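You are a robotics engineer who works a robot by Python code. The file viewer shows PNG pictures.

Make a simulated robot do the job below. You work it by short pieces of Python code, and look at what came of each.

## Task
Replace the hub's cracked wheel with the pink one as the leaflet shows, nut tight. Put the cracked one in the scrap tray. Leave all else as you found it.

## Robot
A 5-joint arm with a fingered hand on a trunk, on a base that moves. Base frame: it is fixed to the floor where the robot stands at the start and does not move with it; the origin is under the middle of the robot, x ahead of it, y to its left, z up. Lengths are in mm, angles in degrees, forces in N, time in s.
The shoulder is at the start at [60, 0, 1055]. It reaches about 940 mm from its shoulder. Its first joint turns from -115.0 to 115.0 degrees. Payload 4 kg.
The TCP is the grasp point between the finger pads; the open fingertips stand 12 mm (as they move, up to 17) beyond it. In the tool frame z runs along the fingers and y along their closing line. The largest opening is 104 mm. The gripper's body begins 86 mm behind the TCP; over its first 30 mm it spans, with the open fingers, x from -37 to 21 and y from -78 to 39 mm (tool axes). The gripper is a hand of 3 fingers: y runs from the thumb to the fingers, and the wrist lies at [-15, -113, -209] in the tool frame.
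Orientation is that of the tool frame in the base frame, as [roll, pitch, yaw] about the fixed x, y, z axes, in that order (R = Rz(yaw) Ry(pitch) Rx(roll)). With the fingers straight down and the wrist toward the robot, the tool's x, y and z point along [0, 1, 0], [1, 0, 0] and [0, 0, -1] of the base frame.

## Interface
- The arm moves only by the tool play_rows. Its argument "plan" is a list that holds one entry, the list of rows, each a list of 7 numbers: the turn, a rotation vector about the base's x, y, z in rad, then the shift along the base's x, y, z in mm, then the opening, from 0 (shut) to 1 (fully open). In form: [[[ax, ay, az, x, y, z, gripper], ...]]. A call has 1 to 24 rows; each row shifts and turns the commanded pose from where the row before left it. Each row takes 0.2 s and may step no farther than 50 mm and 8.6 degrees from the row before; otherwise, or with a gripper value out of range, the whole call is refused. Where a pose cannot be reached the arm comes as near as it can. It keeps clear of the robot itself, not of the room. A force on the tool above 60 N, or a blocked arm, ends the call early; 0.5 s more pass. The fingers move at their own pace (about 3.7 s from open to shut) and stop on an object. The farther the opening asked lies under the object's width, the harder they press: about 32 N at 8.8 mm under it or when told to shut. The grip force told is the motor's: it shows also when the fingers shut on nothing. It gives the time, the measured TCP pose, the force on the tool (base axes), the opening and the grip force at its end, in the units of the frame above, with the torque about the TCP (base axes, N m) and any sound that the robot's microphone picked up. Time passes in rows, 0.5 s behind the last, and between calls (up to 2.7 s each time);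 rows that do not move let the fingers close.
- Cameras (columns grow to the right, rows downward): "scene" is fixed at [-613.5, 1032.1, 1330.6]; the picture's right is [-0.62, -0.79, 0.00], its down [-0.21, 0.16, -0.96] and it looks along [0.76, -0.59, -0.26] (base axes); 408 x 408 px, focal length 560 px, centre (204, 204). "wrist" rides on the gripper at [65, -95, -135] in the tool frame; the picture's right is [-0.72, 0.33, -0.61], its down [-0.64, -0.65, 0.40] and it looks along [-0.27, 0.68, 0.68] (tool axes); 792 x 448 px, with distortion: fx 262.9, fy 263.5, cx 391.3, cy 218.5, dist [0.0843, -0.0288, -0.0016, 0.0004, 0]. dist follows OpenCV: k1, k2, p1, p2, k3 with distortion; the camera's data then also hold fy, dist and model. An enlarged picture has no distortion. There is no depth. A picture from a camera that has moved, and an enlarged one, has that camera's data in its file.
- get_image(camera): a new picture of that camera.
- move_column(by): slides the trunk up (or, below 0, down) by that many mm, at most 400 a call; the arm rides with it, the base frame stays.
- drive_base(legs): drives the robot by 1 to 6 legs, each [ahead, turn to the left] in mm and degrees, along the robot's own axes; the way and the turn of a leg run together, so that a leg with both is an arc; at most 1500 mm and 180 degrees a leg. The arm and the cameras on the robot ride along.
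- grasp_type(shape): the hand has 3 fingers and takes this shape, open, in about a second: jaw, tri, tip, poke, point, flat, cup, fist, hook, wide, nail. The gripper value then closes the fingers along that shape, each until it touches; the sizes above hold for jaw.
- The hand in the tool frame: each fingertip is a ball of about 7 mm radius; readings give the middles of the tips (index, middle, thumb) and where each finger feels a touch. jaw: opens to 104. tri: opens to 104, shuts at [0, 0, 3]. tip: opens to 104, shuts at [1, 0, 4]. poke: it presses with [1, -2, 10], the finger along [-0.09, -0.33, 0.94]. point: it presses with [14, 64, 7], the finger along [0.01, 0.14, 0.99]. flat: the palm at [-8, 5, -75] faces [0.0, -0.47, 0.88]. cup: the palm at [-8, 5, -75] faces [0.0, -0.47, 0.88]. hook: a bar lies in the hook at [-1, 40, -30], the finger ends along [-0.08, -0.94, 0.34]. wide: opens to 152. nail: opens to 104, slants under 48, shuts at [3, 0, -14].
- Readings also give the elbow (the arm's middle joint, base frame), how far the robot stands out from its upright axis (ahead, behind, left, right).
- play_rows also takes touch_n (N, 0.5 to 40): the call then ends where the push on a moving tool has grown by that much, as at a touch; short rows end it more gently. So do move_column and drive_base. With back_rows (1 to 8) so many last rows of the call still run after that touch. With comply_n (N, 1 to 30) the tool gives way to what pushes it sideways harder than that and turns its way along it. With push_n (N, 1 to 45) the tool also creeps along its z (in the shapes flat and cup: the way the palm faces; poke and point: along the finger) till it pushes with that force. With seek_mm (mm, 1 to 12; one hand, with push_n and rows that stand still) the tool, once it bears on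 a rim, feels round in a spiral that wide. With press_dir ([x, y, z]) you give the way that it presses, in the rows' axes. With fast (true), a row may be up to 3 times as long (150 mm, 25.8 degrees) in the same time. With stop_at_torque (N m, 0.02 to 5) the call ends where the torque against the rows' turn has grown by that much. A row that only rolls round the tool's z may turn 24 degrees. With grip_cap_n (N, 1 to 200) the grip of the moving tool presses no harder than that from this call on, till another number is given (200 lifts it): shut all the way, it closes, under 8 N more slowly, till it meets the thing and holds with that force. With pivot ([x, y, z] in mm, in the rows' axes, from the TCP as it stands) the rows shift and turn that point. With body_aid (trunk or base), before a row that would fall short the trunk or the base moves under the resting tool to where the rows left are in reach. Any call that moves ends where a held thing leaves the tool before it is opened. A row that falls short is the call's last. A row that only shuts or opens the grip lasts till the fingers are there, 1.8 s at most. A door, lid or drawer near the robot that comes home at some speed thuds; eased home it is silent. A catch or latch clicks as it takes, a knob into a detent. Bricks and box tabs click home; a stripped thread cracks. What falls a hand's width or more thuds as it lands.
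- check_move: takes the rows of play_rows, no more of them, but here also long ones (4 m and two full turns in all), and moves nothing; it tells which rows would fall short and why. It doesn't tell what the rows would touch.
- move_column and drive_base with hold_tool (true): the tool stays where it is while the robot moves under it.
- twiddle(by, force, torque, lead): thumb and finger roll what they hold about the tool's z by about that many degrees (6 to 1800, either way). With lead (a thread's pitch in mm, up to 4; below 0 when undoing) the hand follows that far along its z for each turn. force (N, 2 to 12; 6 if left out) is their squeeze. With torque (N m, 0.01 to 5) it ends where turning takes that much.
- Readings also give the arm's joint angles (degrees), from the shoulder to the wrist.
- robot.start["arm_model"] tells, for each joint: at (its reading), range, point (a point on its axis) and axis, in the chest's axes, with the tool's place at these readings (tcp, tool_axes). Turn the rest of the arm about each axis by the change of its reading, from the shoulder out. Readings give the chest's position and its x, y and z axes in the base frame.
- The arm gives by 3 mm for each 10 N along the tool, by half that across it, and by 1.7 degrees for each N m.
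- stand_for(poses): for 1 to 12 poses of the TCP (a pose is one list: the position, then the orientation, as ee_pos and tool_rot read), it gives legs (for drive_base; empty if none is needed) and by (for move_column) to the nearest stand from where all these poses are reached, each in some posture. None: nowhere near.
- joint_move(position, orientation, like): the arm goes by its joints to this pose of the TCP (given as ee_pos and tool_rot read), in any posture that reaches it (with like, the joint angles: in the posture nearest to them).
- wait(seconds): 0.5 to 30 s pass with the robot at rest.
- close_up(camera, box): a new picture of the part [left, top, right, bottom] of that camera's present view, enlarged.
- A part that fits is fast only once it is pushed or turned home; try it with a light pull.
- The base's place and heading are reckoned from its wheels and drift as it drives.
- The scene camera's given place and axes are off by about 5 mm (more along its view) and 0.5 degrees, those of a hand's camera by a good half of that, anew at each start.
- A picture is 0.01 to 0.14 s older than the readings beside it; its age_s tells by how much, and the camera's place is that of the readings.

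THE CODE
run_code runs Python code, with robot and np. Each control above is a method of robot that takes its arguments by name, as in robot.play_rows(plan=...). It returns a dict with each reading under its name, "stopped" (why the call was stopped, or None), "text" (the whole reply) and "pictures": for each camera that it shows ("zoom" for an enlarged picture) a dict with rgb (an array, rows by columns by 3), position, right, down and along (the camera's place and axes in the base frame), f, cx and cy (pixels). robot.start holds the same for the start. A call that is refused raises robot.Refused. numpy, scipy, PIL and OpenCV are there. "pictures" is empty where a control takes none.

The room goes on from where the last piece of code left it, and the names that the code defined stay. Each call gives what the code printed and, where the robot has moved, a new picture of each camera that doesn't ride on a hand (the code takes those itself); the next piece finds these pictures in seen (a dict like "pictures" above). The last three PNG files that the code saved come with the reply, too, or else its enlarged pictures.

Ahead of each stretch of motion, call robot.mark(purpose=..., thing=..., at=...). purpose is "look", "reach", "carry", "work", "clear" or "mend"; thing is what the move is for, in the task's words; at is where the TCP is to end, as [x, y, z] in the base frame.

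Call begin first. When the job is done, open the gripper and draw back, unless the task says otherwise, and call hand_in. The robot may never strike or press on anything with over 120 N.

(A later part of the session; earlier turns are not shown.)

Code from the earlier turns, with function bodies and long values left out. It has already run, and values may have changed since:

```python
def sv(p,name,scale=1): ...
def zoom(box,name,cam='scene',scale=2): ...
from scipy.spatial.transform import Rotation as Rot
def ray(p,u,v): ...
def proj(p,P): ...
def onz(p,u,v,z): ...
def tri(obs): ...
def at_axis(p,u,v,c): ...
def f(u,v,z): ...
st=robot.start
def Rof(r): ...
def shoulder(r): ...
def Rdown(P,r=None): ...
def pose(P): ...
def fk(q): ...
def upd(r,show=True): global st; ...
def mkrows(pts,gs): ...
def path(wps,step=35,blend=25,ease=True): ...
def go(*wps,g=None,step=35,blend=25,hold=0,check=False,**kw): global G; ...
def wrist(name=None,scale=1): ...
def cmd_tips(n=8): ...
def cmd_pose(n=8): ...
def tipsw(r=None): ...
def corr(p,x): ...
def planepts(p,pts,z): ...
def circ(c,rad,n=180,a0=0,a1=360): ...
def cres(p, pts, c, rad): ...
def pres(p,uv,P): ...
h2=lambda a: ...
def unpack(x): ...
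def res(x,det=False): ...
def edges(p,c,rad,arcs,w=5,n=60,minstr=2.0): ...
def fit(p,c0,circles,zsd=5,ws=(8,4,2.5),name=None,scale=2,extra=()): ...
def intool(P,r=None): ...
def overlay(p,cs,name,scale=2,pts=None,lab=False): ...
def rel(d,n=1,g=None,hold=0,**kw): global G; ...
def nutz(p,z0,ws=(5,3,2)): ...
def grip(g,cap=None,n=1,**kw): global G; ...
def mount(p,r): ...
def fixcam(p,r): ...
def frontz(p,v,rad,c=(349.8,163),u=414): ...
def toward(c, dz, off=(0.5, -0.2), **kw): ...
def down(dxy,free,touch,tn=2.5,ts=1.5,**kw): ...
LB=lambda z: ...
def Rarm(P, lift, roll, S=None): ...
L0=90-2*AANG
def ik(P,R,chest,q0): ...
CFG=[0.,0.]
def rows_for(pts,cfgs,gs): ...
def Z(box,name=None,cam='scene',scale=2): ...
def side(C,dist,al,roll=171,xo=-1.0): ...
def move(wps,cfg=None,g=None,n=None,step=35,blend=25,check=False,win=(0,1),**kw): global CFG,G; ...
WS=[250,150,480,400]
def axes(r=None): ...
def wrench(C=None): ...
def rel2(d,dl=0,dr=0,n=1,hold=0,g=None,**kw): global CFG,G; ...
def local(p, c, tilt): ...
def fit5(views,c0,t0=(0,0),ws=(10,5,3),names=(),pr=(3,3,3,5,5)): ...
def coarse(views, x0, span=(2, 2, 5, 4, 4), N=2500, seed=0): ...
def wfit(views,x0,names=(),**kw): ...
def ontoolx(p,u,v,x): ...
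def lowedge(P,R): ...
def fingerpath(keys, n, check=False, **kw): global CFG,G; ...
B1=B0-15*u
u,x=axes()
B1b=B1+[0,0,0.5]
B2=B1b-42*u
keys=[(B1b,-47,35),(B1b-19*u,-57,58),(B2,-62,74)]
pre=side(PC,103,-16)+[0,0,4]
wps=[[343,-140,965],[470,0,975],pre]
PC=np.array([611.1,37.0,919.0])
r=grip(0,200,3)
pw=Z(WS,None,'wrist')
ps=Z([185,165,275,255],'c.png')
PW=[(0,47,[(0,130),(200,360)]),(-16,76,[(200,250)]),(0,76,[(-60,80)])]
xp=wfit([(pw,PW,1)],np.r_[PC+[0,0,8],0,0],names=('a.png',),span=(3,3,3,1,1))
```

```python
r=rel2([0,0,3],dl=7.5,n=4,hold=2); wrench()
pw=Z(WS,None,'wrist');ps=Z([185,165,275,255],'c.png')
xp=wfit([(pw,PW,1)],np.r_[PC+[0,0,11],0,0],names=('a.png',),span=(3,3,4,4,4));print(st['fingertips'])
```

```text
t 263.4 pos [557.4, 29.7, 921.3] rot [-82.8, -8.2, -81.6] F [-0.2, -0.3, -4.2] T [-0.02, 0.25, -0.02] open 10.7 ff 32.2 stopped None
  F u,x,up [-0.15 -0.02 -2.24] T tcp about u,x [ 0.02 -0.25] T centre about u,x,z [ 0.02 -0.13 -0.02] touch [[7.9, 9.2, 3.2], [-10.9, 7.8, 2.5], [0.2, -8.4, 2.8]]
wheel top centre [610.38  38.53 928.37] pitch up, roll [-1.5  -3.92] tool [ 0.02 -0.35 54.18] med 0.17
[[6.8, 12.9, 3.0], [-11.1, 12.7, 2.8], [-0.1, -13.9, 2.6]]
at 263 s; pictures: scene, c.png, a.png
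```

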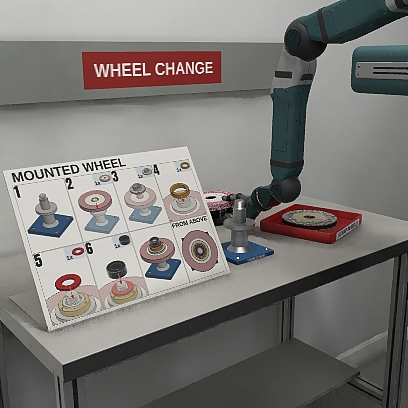

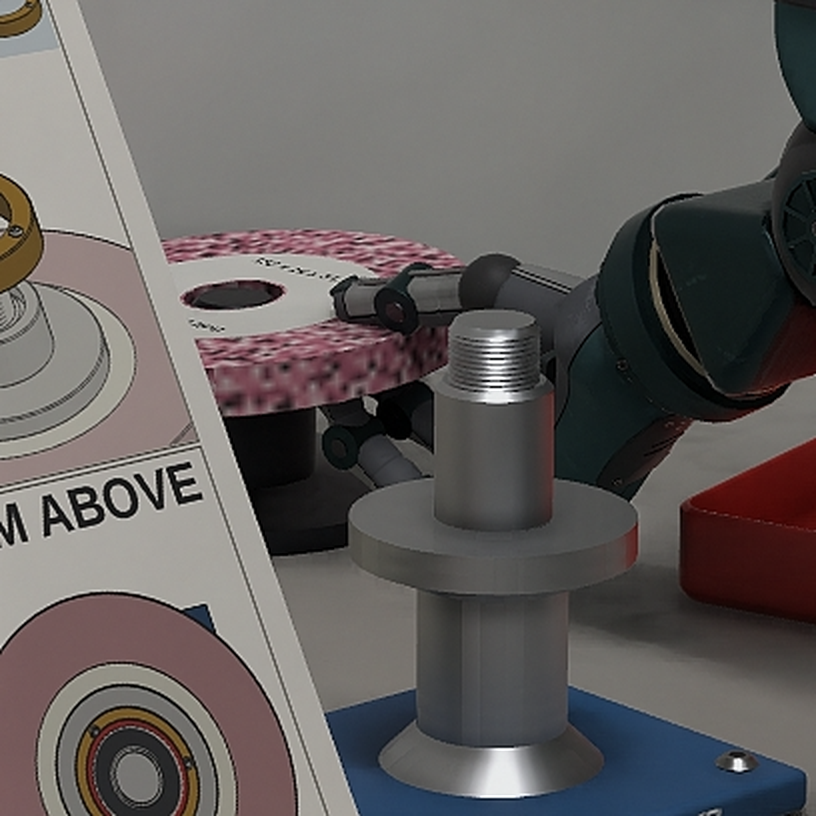

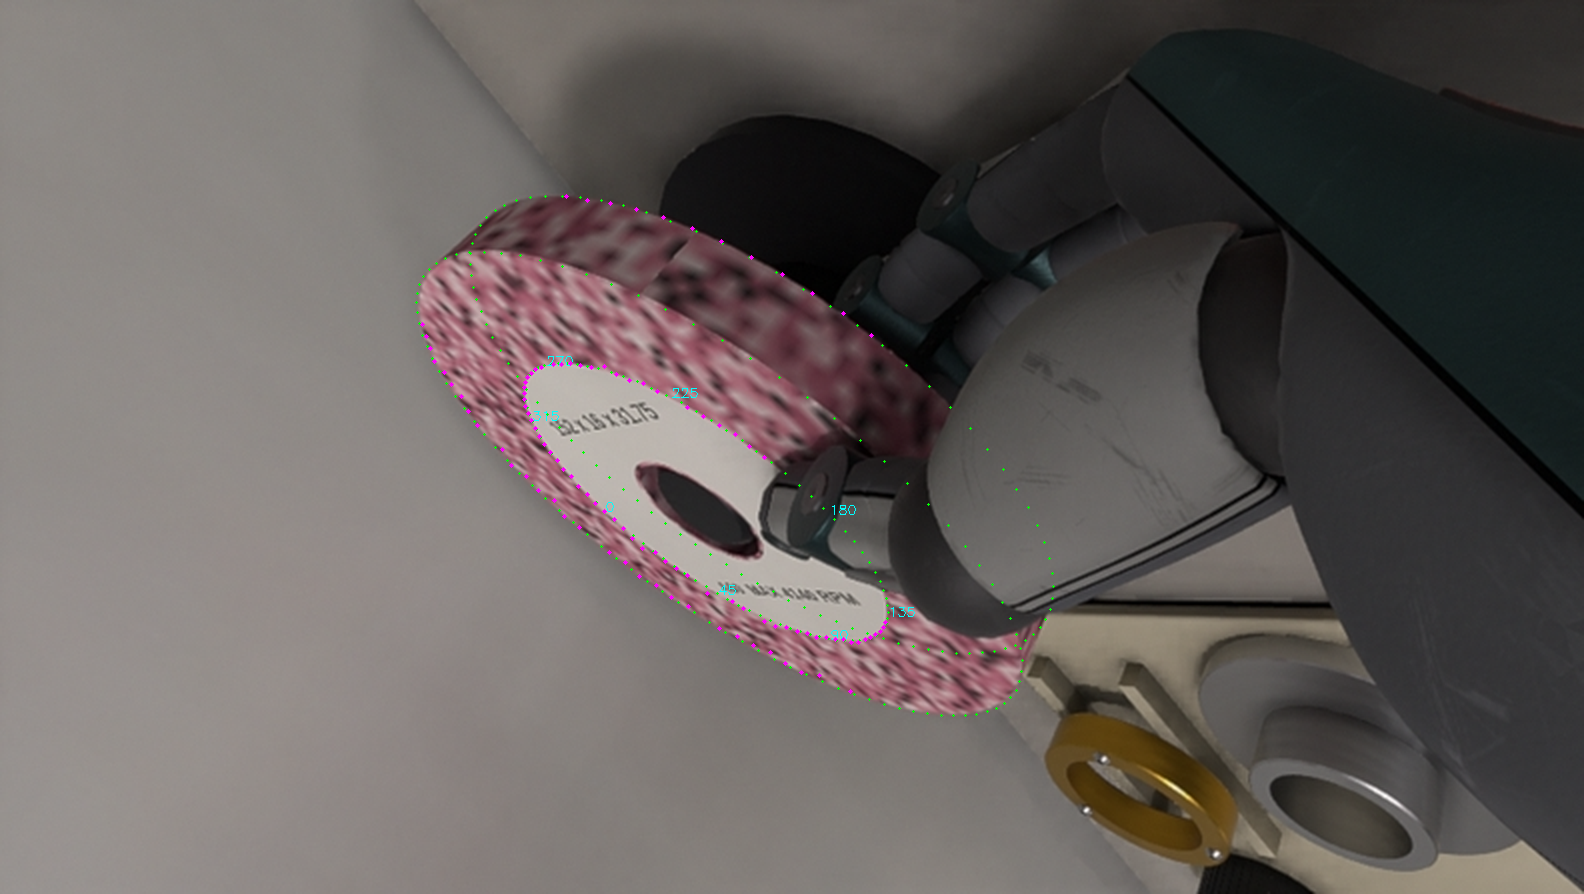

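```python
r=rel2([0,0,4],dl=4.5,dr=0.6,n=4,hold=2); wrench()
pw=Z(WS,None,'wrist')
xp=wfit([(pw,PW,1)],np.r_[xp[:3]+[0,0,4],0,-4],names=('b.png',),span=(3,3,4,4,4));print(st['fingertips'],st['joint angles'])
if abs(xp[3])<3 and st['ft_force'][2]>-9:
    r=rel2([0,0,22],n=6,touch_n=6); wrench()
    pw=Z(WS,None,'wrist');ps=Z([185,155,275,245],'c.png')
    xp=wfit([(pw,PW,1)],np.r_[Rof(st).apply([0,2,54])+st['ee_pos'],xp[3:]],names=('a.png',),span=(3,3,4,4,4));print(st['fingertips'])
```

```text
t 264.8 pos [557.6, 29.8, 924.8] rot [-78.4, -7.8, -82.5] F [0.0, -0.3, -6.1] T [-0.05, 0.31, 0.0] open 10.7 ff 32.0 stopped None
  F u,x,up [ 0.38 -0.39 -5.99] T tcp about u,x [-0.   -0.31] T centre about u,x,z [-0.    0.01 -0.02] touch [[8.3, 9.2, 4.0], [-11.4, 8.1, 3.2], [-1.2, -8.7, 2.4]]
wheel top centre [610.22  38.87 934.5 ] pitch up, roll [ 1.32 -5.78] tool [-0.79  1.03 54.26] med 0.17
[[7.1, 11.8, 2.8], [-11.1, 12.7, 2.8], [-0.1, -13.9, 2.6]] [-3.8, 100.3, 0.0, 78.5, 0.0, -63.5, 171.4]
t 267.2 pos [556.4, 30.2, 948.6] rot [-77.6, -7.9, -82.6] F [-0.8, -0.2, -6.2] T [-0.05, 0.35, 0.01] open 10.6 ff 32.2 stopped None
  F u,x,up [-0.82  0.07 -6.2 ] T tcp about u,x [ 0.01 -0.35] T centre about u,x,z [ 0.01 -0.02  0.01] touch [[8.6, 9.1, 3.9], [-11.3, 8.6, 4.1], [-1.2, -8.8, 2.8]]
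wheel top centre [608.76  39.38 959.02] pitch up, roll [ 2.2  -6.05] tool [-0.91  1.   54.15] med 0.13
[[7.1, 11.8, 2.8], [-11.1, 12.7, 2.8], [-0.1, -13.9, 2.6]]
at 267 s; pictures: scene, b.png, c.png, a.png
```

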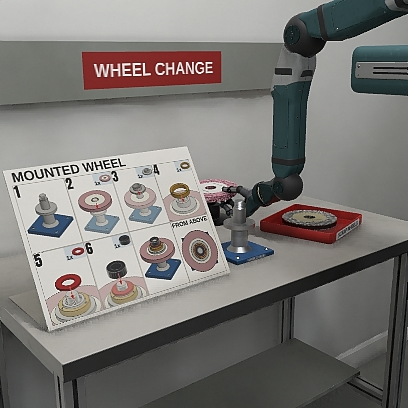

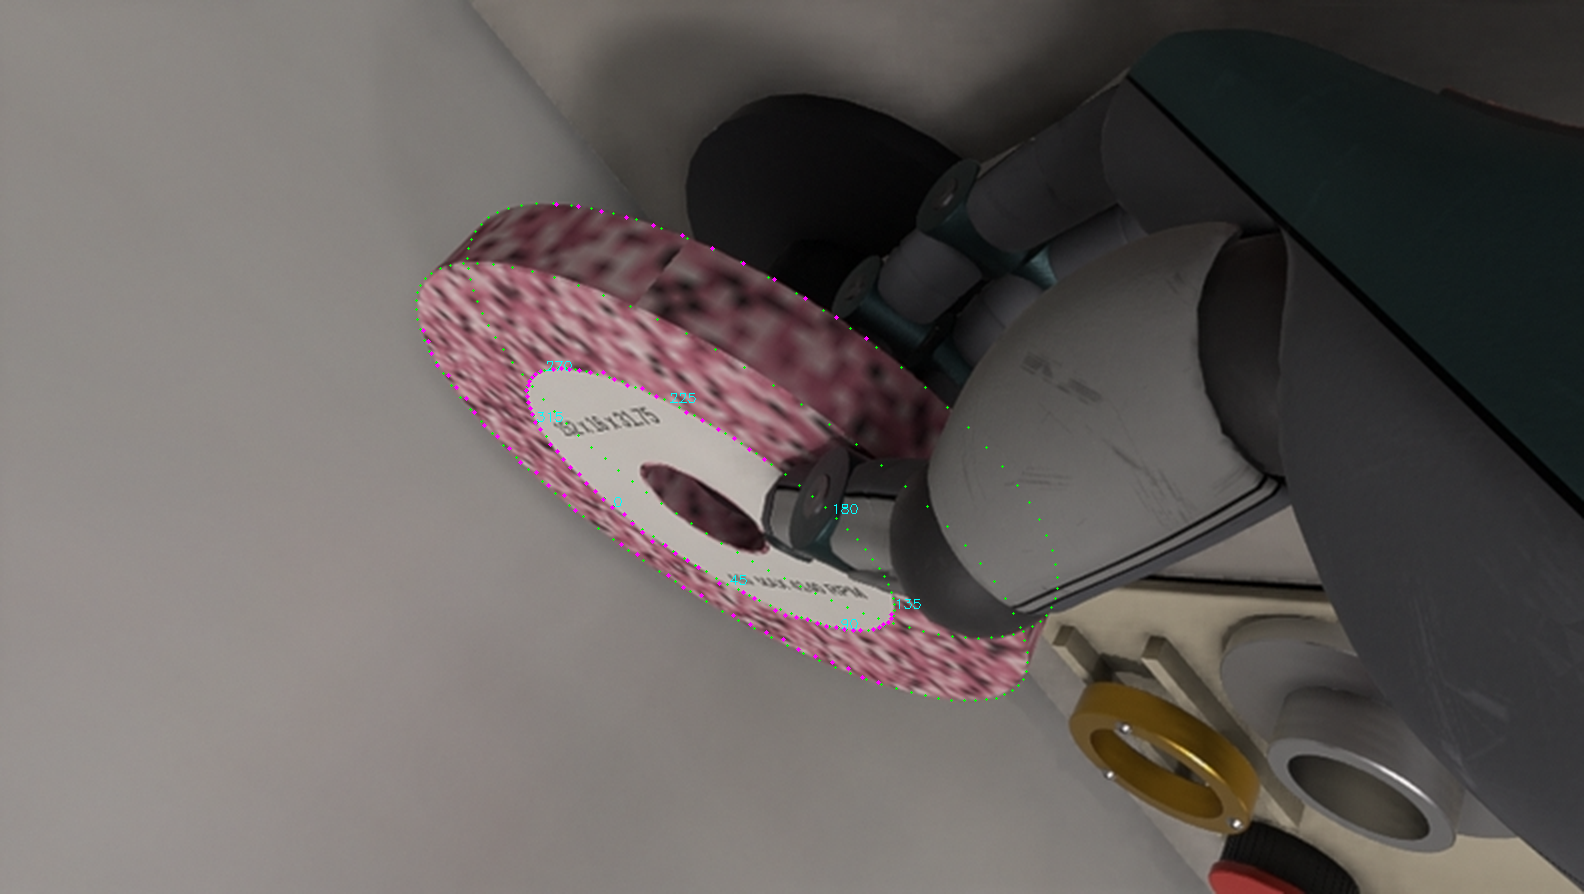

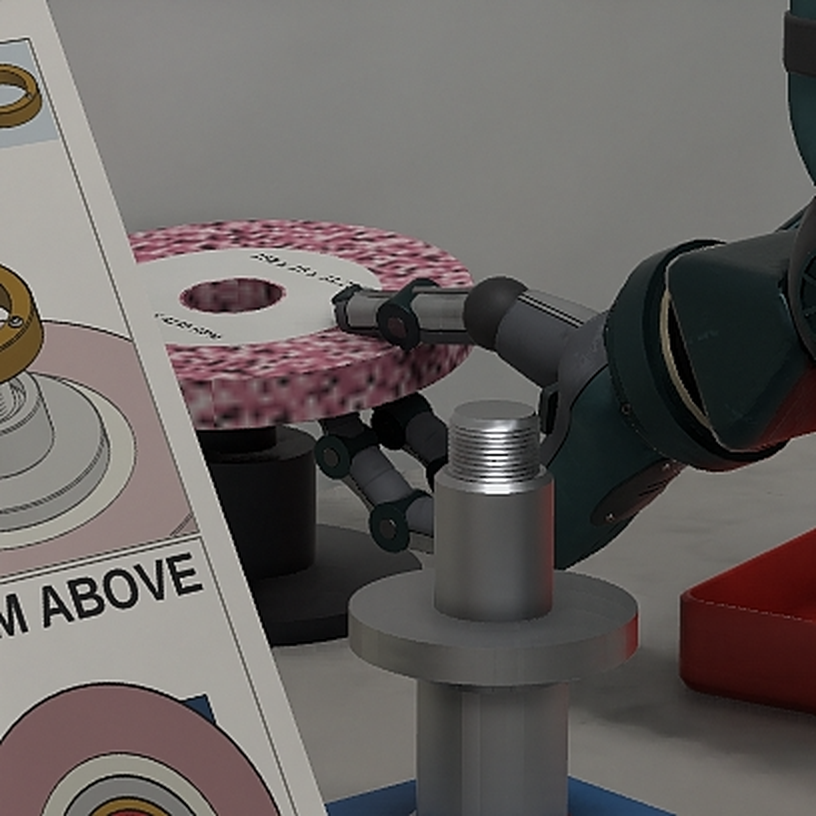

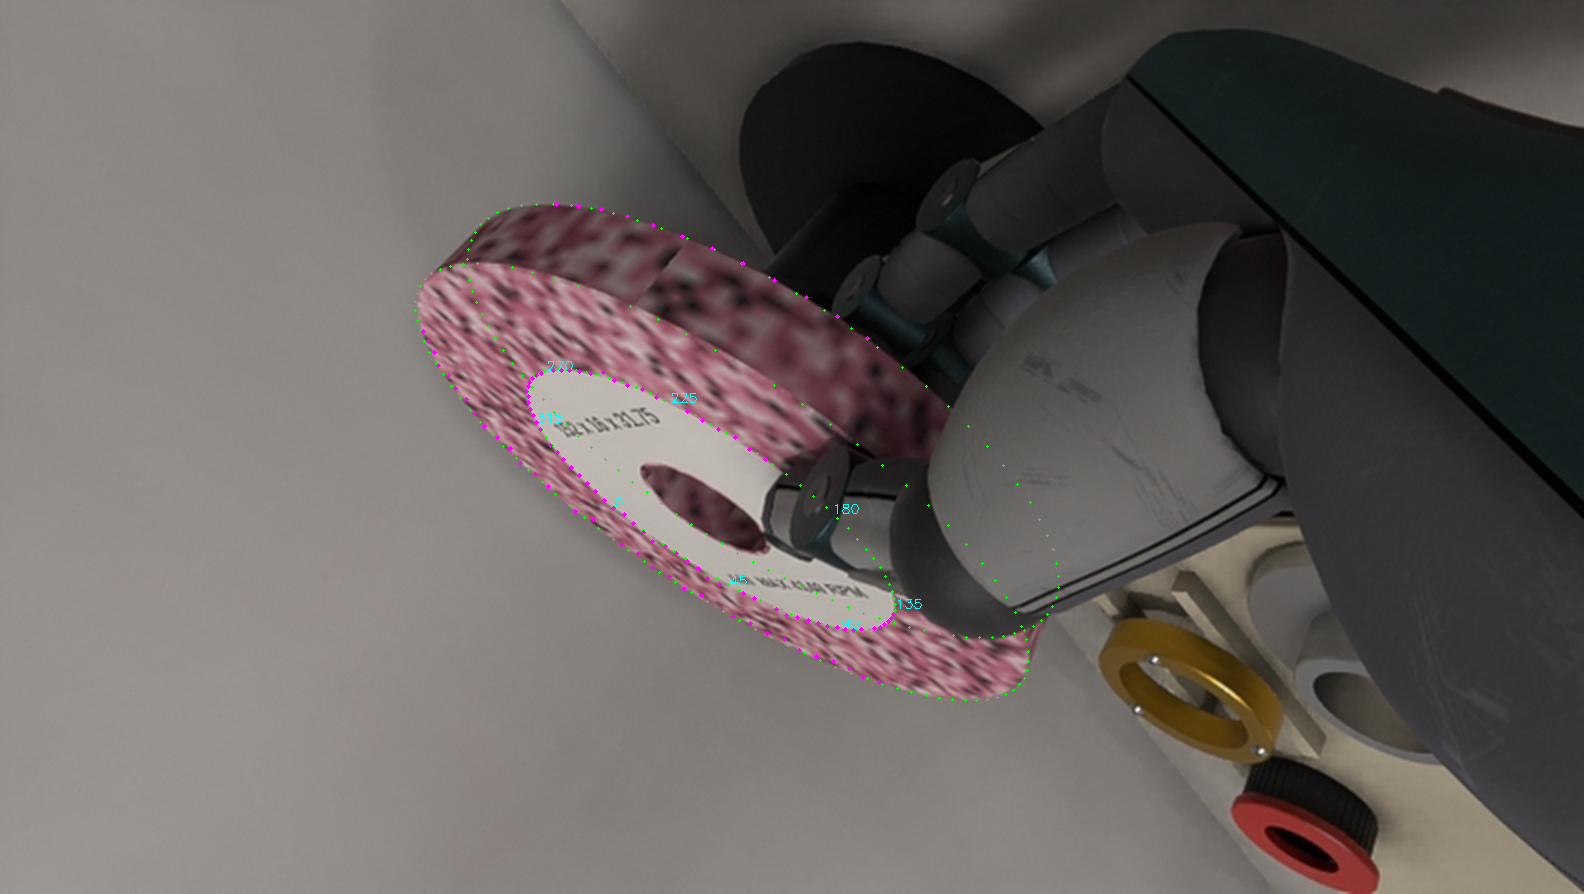

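```python
def wheel_in_tool(x):
    u,xx=axes();Rw=Rot.from_rotvec(np.radians(x[3]*xx+x[4]*u));n=Rw.apply([0,0,1])
    return intool(x[:3]-12*n),x[:3]-16*n
pk_t,_=wheel_in_tool(xp)
cfg=[CFG[0]-2.7,CFG[1]]
HUB=np.array([350.4,161.4])
def tcp_for(Cw,cfg):
    P=np.array(Cw,float)
    for _ in range(8): P=np.array(Cw)-Rarm(P,*cfg).apply(pk_t)
    return P
T=tcp_for([*HUB,1006],cfg);print(T)
wps=[[550,30,1000],[400,25,1024],[326,72,1024],[T[0],T[1],1024],T]
move(wps,cfg,step=20,blend=40,check=True)
r=move(wps,cfg,step=20,blend=40);wrench()
r=upd(robot.wait(seconds=0.5),False)
pw=Z(WS,None,'wrist');ps=Z([200,160,290,250])
PW=[(0,47,[(0,150),(220,360)]),(-16,76,[(220,270)]),(0,76,[(-40,100)])];PS=[(0,47,[(0,180),(250,360)])]
xp=wfit([(pw,PW,1),(ps,PS,.6)],np.r_[Rof(st).apply([-1,1,54])+st['ee_pos'],-.5,-6],names=('a.png','b.png'),span=(3,3,4,4,4));print(wheel_in_tool(xp))
```

```text
[ 303.09  136.47 1010.13]
19 rows, max turn 3.0413380597877886 every row is in reach
fingertips at the last pose, as now bent (base frame): [[313.0, 131.0, 999.0], [305.0, 147.0, 997.0], [305.0, 138.0, 1023.0]]
t 271.5 pos [304.4, 136.2, 1009.3] rot [-80.4, -7.3, -63.2] F [-0.1, -0.1, -6.1] T [-0.18, 0.28, 0.0] open 11.0 ff 32.1 stopped None
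  q [-23.1, 93.5, 0.0, 124.7, 0.0, -101.0, 171.8]
  F u,x,up [-0.14  0.04 -6.1 ] T tcp about u,x [-0.03 -0.33] T centre about u,x,z [-0.03 -0.01  0.  ] touch [[7.3, 8.5, 3.8], [-10.4, 8.0, 4.2], [0.3, -9.1, 2.0]]
wheel top centre [ 350.92  161.91 1016.88] pitch up, roll [-1.15 -4.45] tool [-0.98  1.32 53.68] med 0.13
(array([-1.57, 13.1 , 51.48]), array([ 351.22,  160.67, 1000.93]))
at 272 s; pictures: scene, a.png, b.png
```

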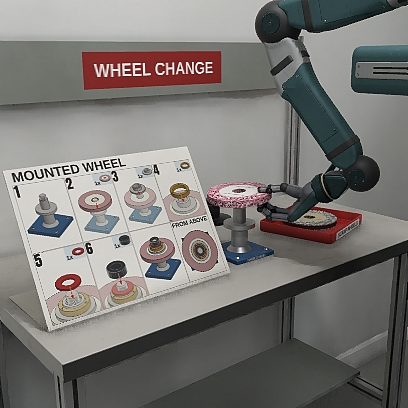

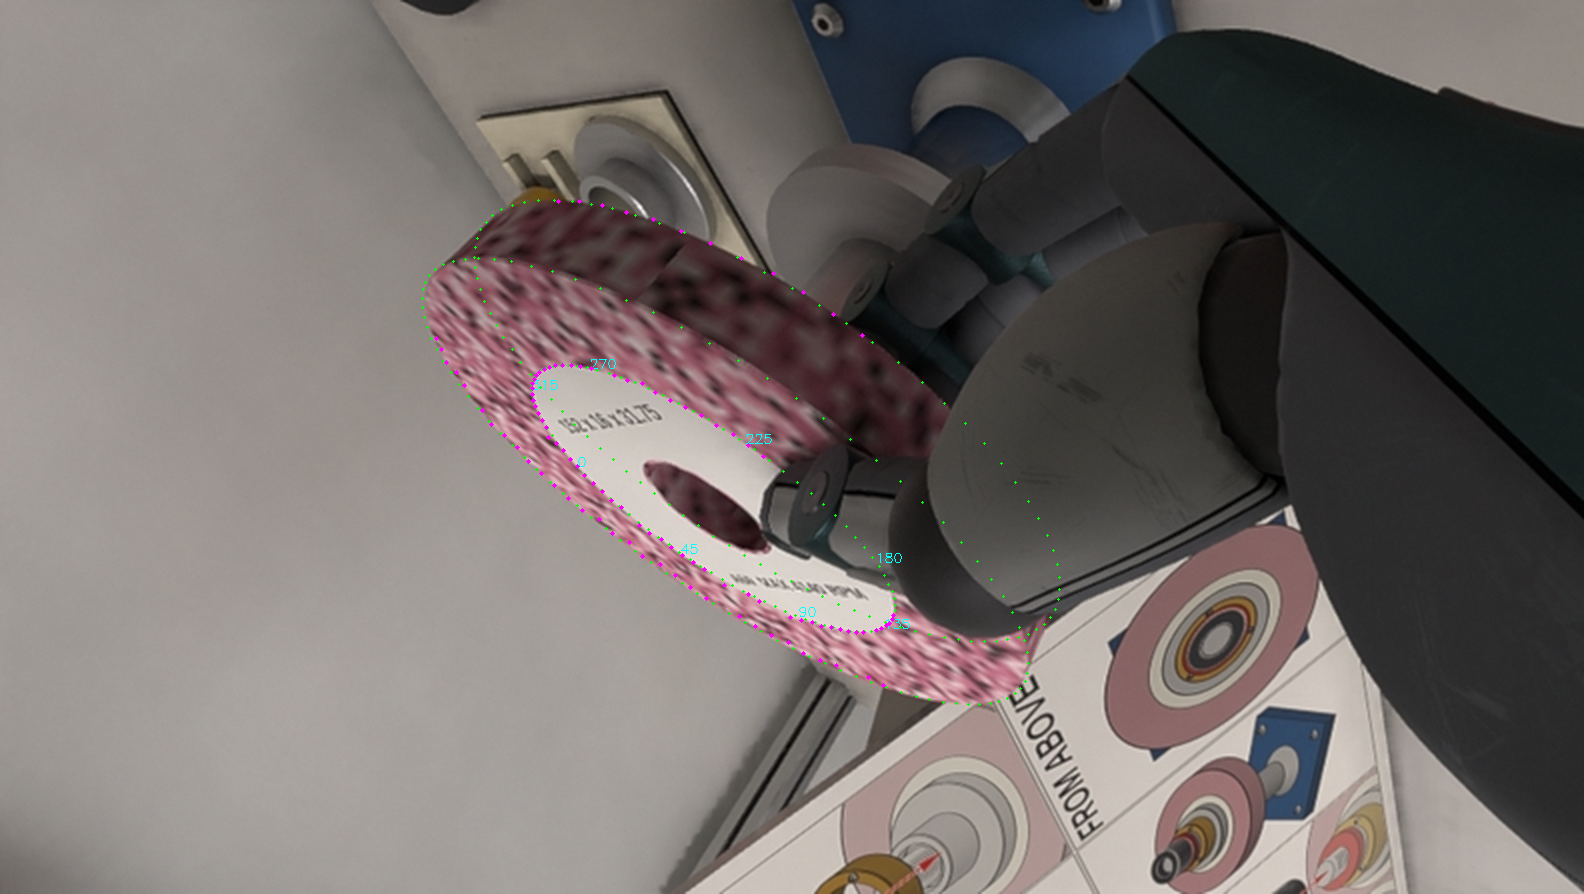

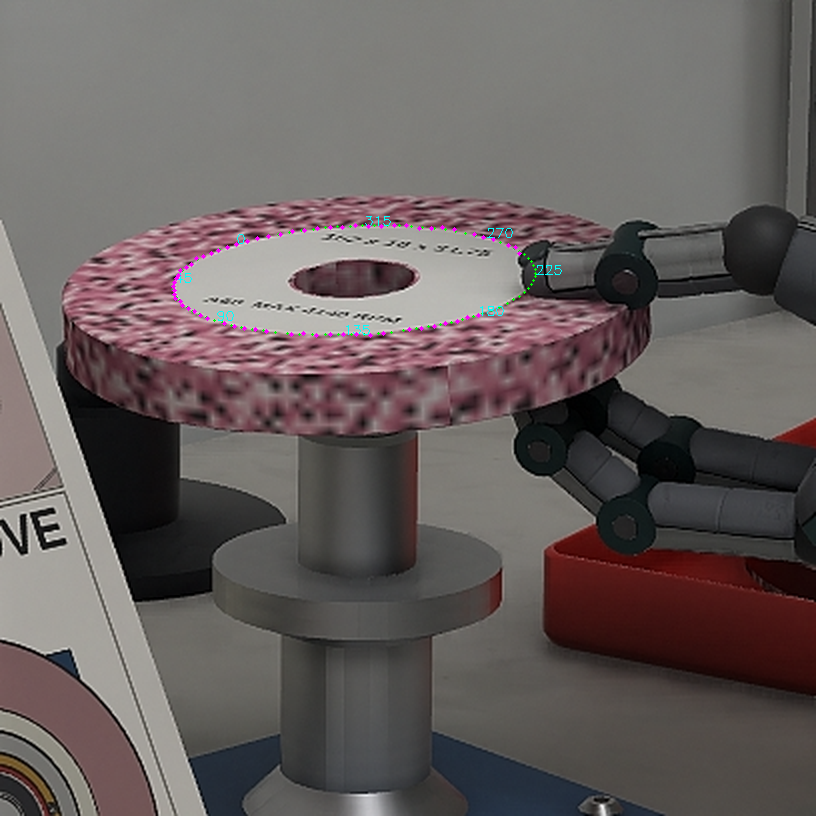

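```python
def hubfit(pw,ps,names=()):
    return fit5([(pw,[(-10,38,[(215,280)]),(0,38,[(-55,-10)])],1),(ps,[(-10,38,[(55,230)])],.6)],[350.4,161.4,940.6],(0,0),ws=(8,4,2.5),pr=(3,3,.3,.01,.01),names=names)
xh=hubfit(pw,ps,('a.png','b.png'))
d=xh[:3]-wheel_in_tool(xp)[1];print(d)
assert np.linalg.norm(d[:2])<3
r=rel2([d[0],d[1],-21],dl=0.4,n=5,touch_n=3);wrench()
pw=Z(WS,None,'wrist');ps=Z([200,170,290,260])
PS=[(0,47,[(0,180),(250,285)])]
xp=wfit([(pw,PW,1),(ps,PS,.6)],np.r_[Rof(st).apply([-1,1,54])+st['ee_pos'],-.5,-4.5],names=(None,'c.png'),span=(3,3,4,4,4));print(wheel_in_tool(xp))
```

```text
wheel top centre [350.23 161.13 940.61] pitch up, roll [ 0. -0.] tool [-10.29  75.82  40.23] med 0.18
[ -0.99   0.47 -60.32]
t 273.5 pos [303.1, 137.8, 989.3] rot [-80.4, -7.6, -62.9] F [0.1, -1.2, -6.6] T [-0.12, 0.32, 0.02] open 11.4 ff 32.1 stopped None
  F u,x,up [-0.48  1.1  -6.6 ] T tcp about u,x [ 0.05 -0.34] T centre about u,x,z [0.05 0.01 0.08] touch [[6.4, 8.8, 3.7], [-8.9, 9.7, 4.9], [-0.1, -8.5, 2.1]]
wheel top centre [349.12 163.27 997.16] pitch up, roll [-1.23 -4.92] tool [-0.66  0.86 53.17] med 0.21
(array([-1.22, 12.64, 50.94]), array([349.47, 161.9 , 981.23]))
at 273 s; pictures: scene, a.png, b.png, c.png
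```

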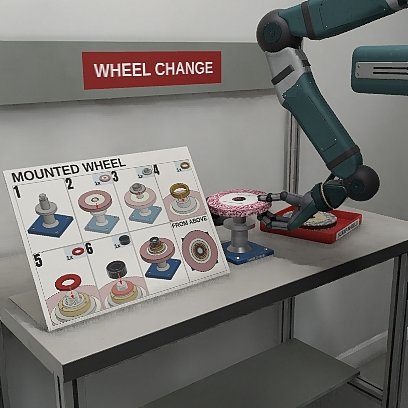

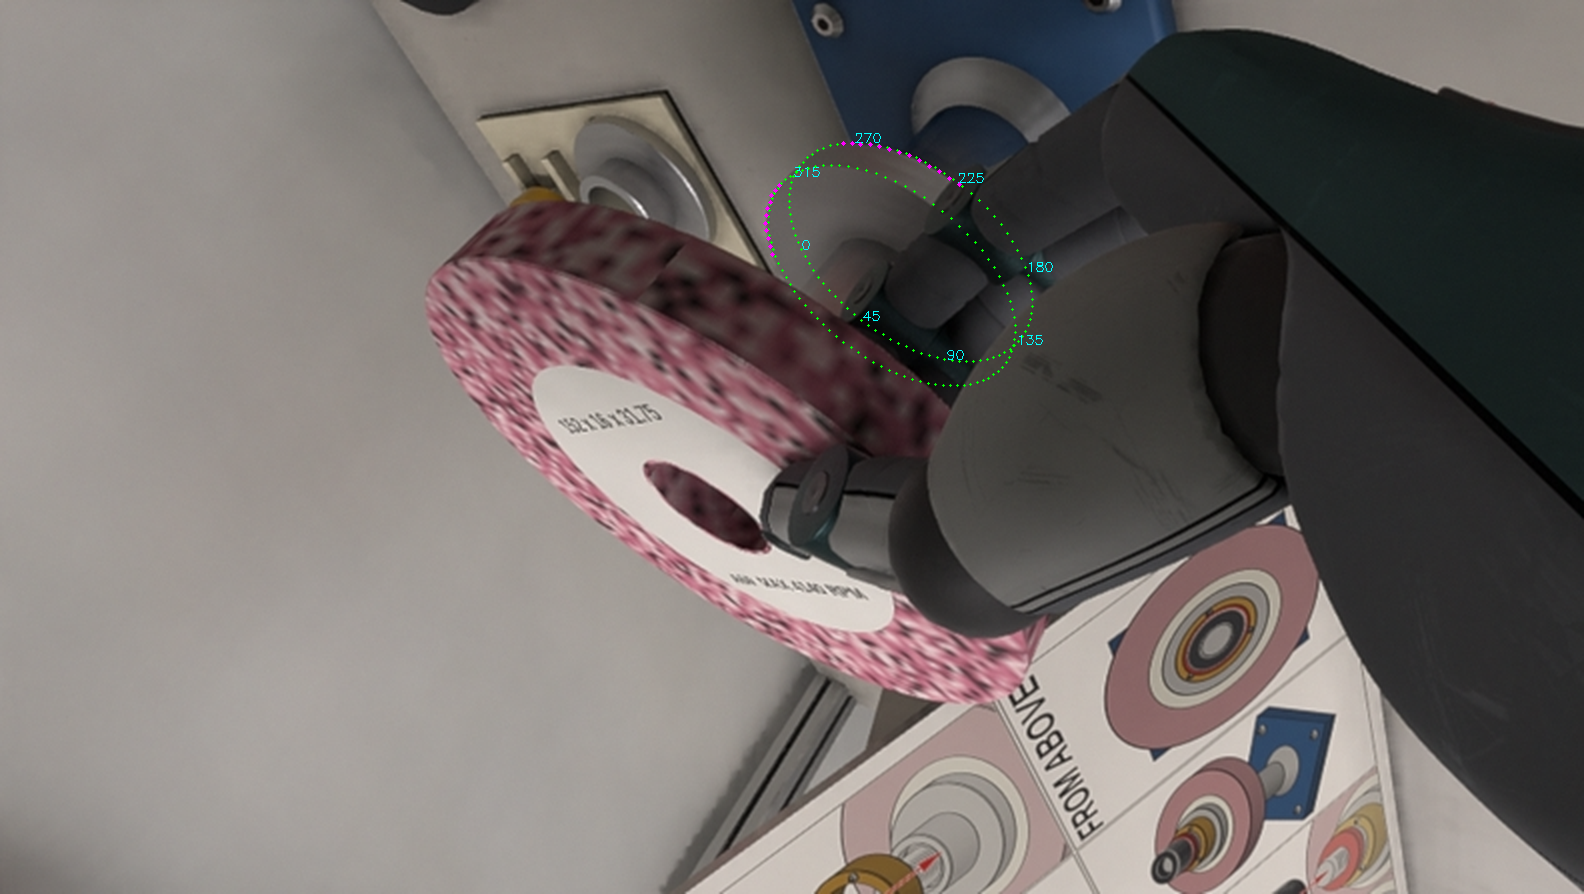

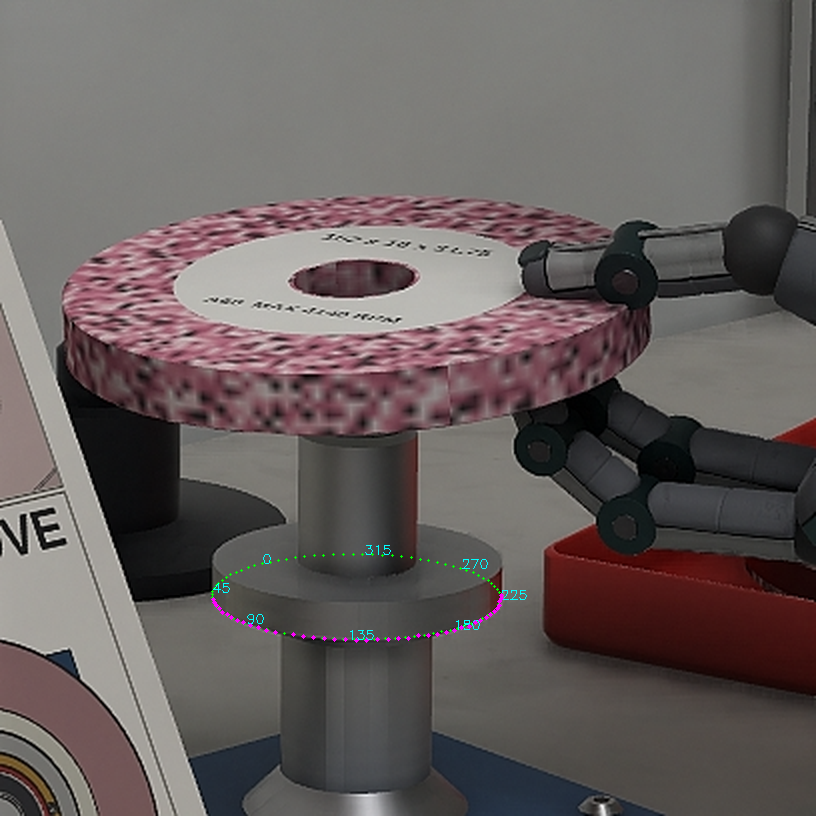

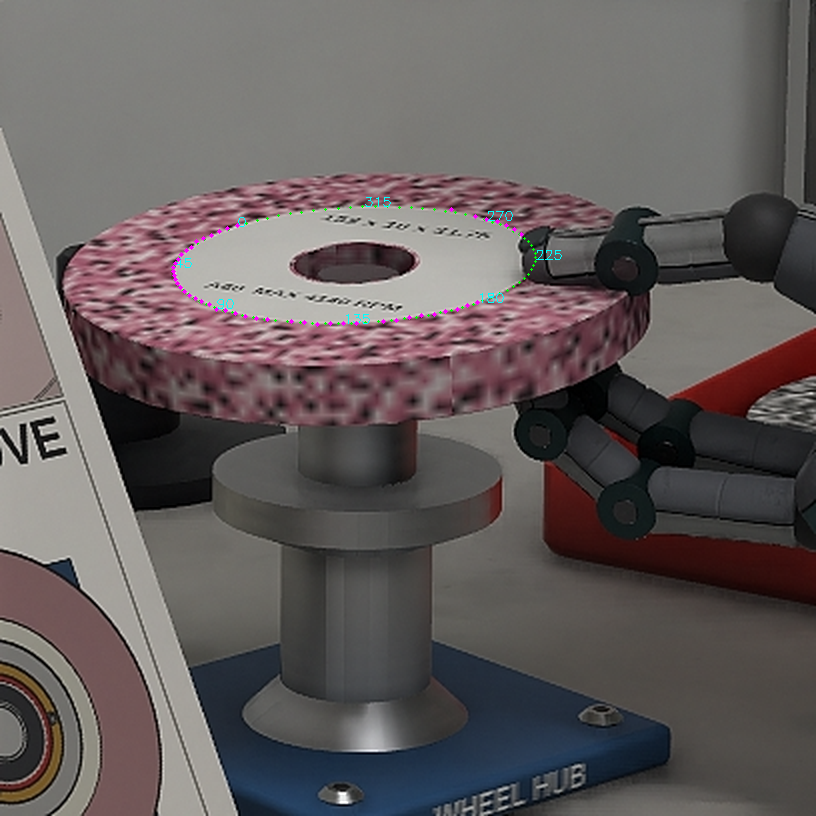

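```python
xh=hubfit(pw,ps); d=xh[:3]-wheel_in_tool(xp)[1];print(d)
rows=[[0,0,0,float(d[0])*.4,float(d[1])*.4,-2,0]]*2+[[0,0,0,0.02,-0.06,-2.5,0]]*9
r=upd(robot.play_rows(plan=[rows],touch_n=3.5));wrench()
pw=Z(WS,None,'wrist');ps=Z([200,170,290,260])
PW=[(0,47,[(75,150),(220,370)]),(-16,76,[(220,270)]),(0,76,[(-40,10),(60,100)])]
xp=wfit([(pw,PW,1),(ps,PS,.6)],np.r_[Rof(st).apply([-1,1,54])+st['ee_pos'],0,-3],names=('a.png','c.png'),span=(3,3,4,4,4));print(wheel_in_tool(xp))
```

```text
wheel top centre [349.27 161.81 940.89] pitch up, roll [-0. -0.] tool [-6.74 55.95 43.31] med 0.14
[ -0.2   -0.1  -40.34]
t 275.8 pos [302.9, 136.6, 971.9] rot [-80.6, -7.4, -63.1] F [-0.3, 0.6, -7.3] T [-0.15, 0.39, 0.02] open 11.7 ff 32.3 stopped stopped in row 9: the force on the tool changed by as much as was asked; the commanded pose now lies on the row's line, as far along as the tool got
  F u,x,up [ 0.02 -0.67 -7.3 ] T tcp about u,x [ 0.05 -0.41] T centre about u,x,z [ 0.05 -0.02 -0.02] touch [[6.4, 9.8, 3.9], [-9.0, 8.7, 4.4], [0.5, -8.0, 1.6]]
wheel top centre [349.86 161.66 978.62] pitch up, roll [-1.1  -2.49] tool [-0.22  1.98 53.62] med 0.12
(array([-1.25, 13.74, 51.45]), array([349.92, 160.9 , 962.64]))
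at 276 s; pictures: scene, a.png, c.png
```

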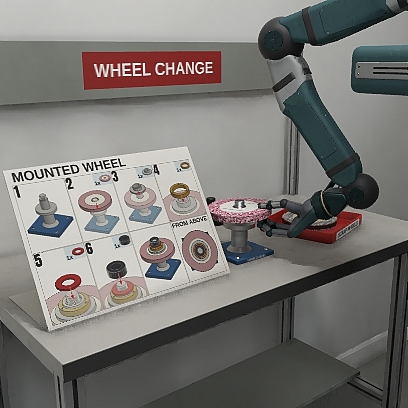

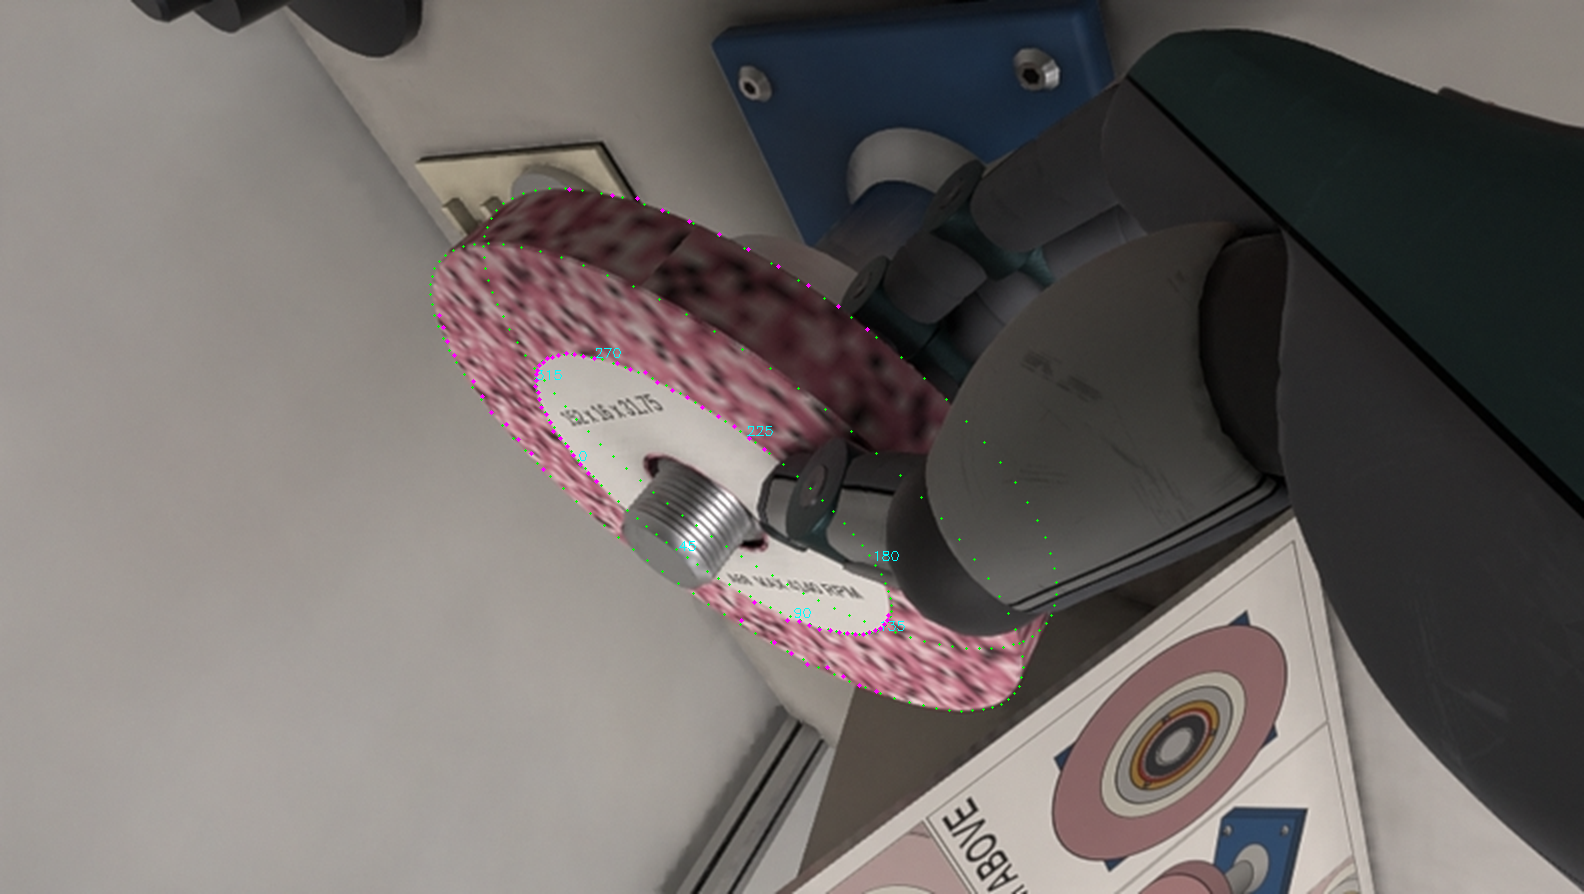

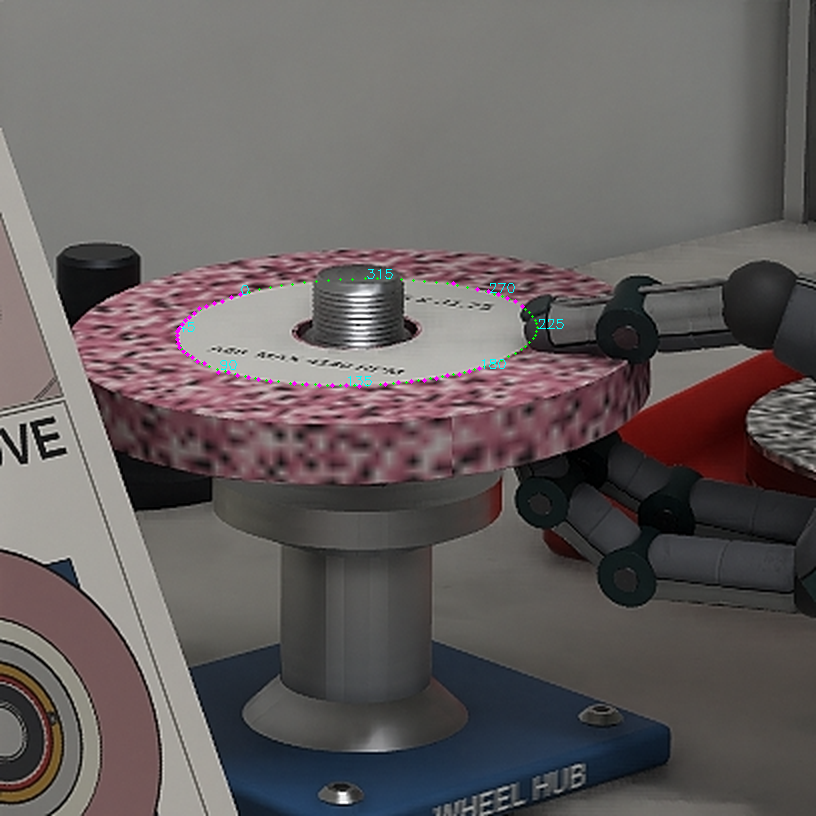

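```python
r=rel2([0,0,-3],dl=-1.8,n=2,touch_n=11) 
r=rel2([0,0,-19.5],dl=-0.7,n=7,touch_n=9);wrench()
pw=Z(WS,None,'wrist');ps=Z([200,170,290,260])
xp=wfit([(pw,PW,1),(ps,PS,.6)],np.r_[Rof(st).apply([-1,0,54])+st['ee_pos'],0,-2],names=('a.png','c.png'),span=(3,3,4,4,4))
```

```text
t 276.9 pos [303.3, 136.3, 968.7] rot [-82.2, -7.0, -62.9] F [-1.6, 0.3, -4.4] T [-0.1, 0.27, 0.0] open 10.7 ff 31.8 stopped None
t 278.7 pos [303.5, 136.0, 948.8] rot [-82.7, -7.1, -62.9] F [0.8, -0.5, -3.5] T [-0.08, 0.17, -0.02] open 10.3 ff 32.1 stopped None
  F u,x,up [ 0.47  0.82 -3.5 ] T tcp about u,x [ 0.01 -0.19] T centre about u,x,z [ 0.01 -0.    0.02] touch [[5.6, 10.0, 3.7], [-10.2, 8.3, 4.7], [0.7, -8.2, 1.6]]
wheel top centre [350.37 160.46 956.81] pitch up, roll [0.15 0.3 ] tool [ 0.57 -1.22 53.45] med 0.14
at 279 s; pictures: scene, a.png, c.png
```

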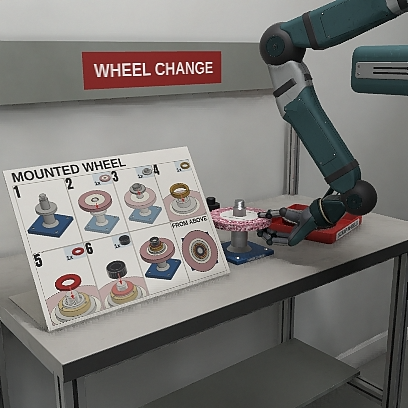

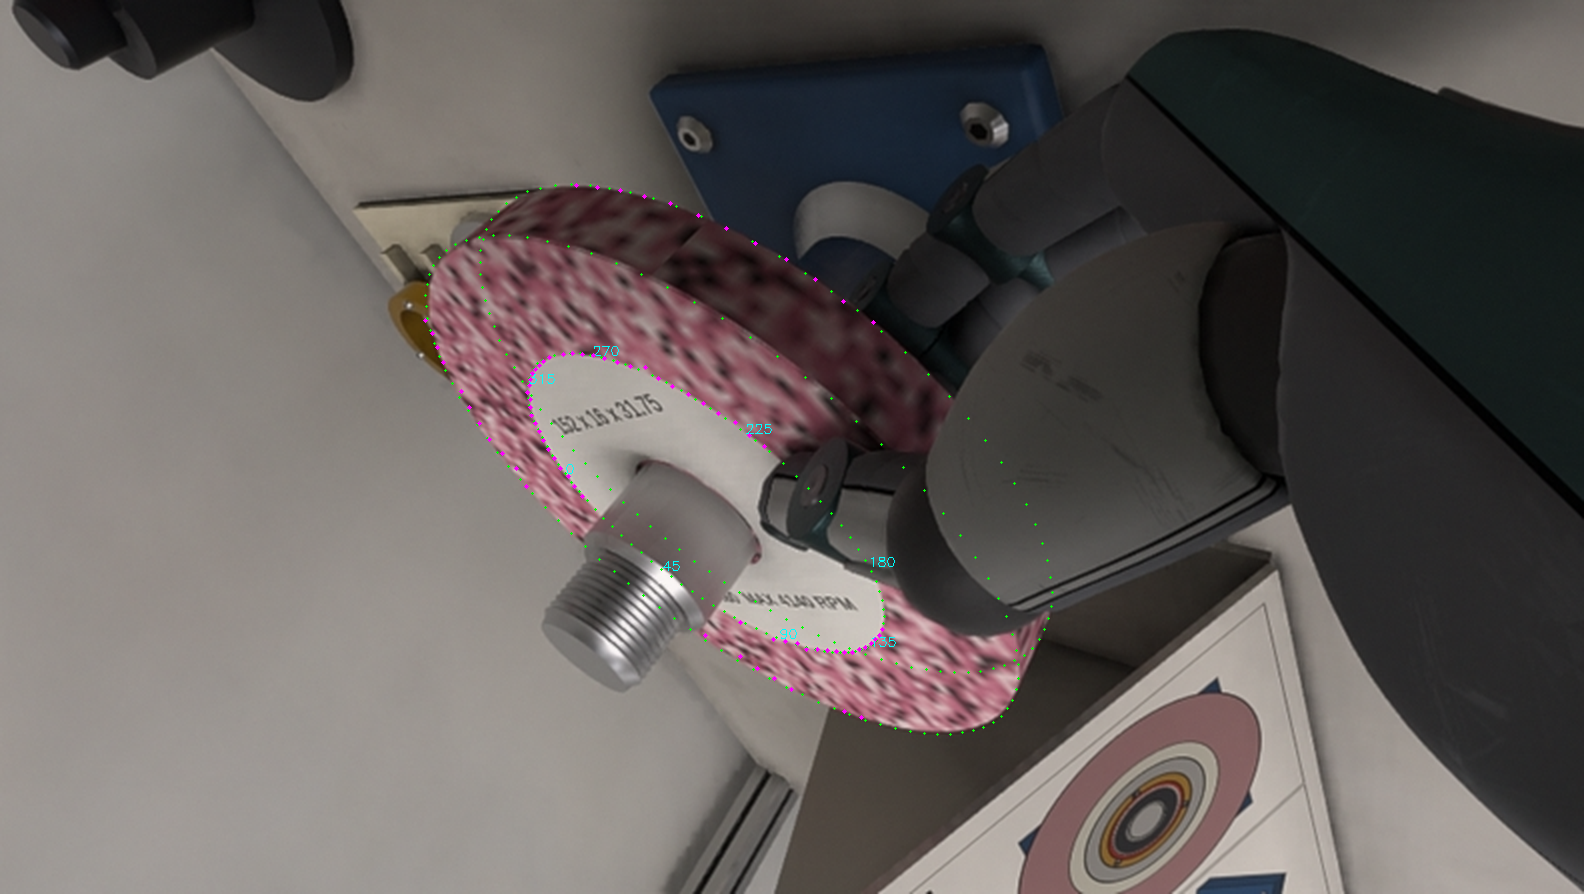

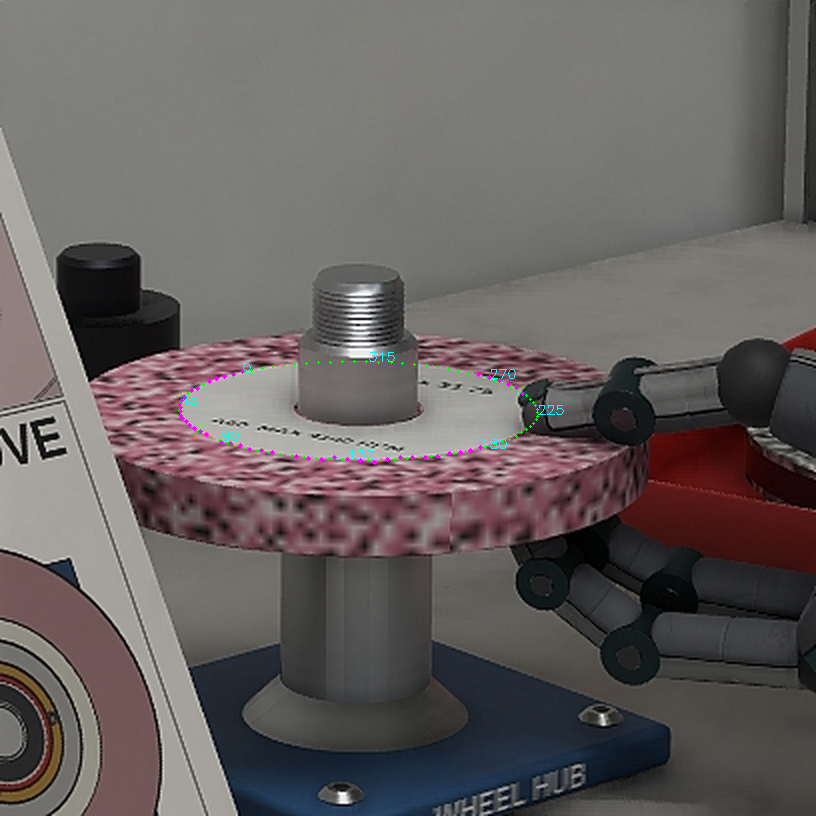

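```python
robot.mark(purpose='clear',thing='pink wheel',at=[255,108,1000])
r=grip(0.33)
HC=np.array([350.4,161.2,948.7])
r=move([side(HC,110,7),side(HC,110,7)+[0,0,55]],step=18,blend=14)
robot.mark(purpose='reach',thing='flange',at=[543.6,190,886.5])
wps=[[270,100,1035],[450,130,1035],[543.6,190,1000],[543.6,190,985]]
move(wps,[0,0],g=0.7,n=24,blend=40,check=True)
r=move(wps,[0,0],g=0.7,n=24,blend=40)
r=upd(robot.grasp_type(shape='tip'));G=1.0
move([[613,291,930],[613,291,876]],check=True)
ps=Z([205,175,273,243],'b.png')
```

```text
t 280.4 pos [305.4, 136.7, 948.4] rot [-82.6, -7.1, -63.0] F [1.0, 0.1, 0.1] T [0.03, -0.01, 0.02] open 34.2 ff 0.0 stopped None
  tips [[6.5, 24.0, 4.6], [-10.1, 25.3, 4.0], [0.0, -24.9, 2.2]] touch None mean [-0.16, -0.19, -0.54]
t 282.3 pos [251.5, 107.6, 1003.4] rot [-82.6, -7.7, -63.7] F [-1.2, -0.1, 0.9] T [0.03, 0.01, 0.01] open 34.2 ff 0.1 stopped None
  q [-22.1, 99.1, 0.0, 128.9, 0.0, -108.6, 171.2]
24 rows, max turn 8.137643496727621 every row is in reach
fingertips at the last pose, as now bent (base frame): [[565.0, 204.0, 981.0], [570.0, 187.0, 981.0], [519.0, 184.0, 982.0]]
t 288.2 pos [543.3, 189.9, 986.7] rot [179.9, -0.1, 106.5] F [-0.2, -0.5, -0.7] T [-0.03, -0.01, 0.0] open 72.1 ff 0.0 stopped None
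  q [-16.7, 72.5, 0.0, 85.4, 0.0, -14.8, 0.1]
t 289.1 pos [543.3, 189.8, 986.8] rot [179.9, -0.1, 106.5] F [-0.5, 0.4, -0.5] T [-0.01, 0.0, -0.02] open 103.9 ff 0.0 stopped None
7 rows, max turn 1.518100386378482 would fall short: row 7 (row 7: the arm is stretched; short by 13.0 mm and 1.0 degrees; the last pose is in reach with the trunk moved by -150.0 mm; with body_aid the robot looks for a place from which the rows are in reach)
fingertips at the last pose, as now bent (base frame): [[667.0, 315.0, 872.0], [613.0, 283.0, 921.0], [558.0, 270.0, 873.0]]
at 289 s; pictures: scene, b.png
```

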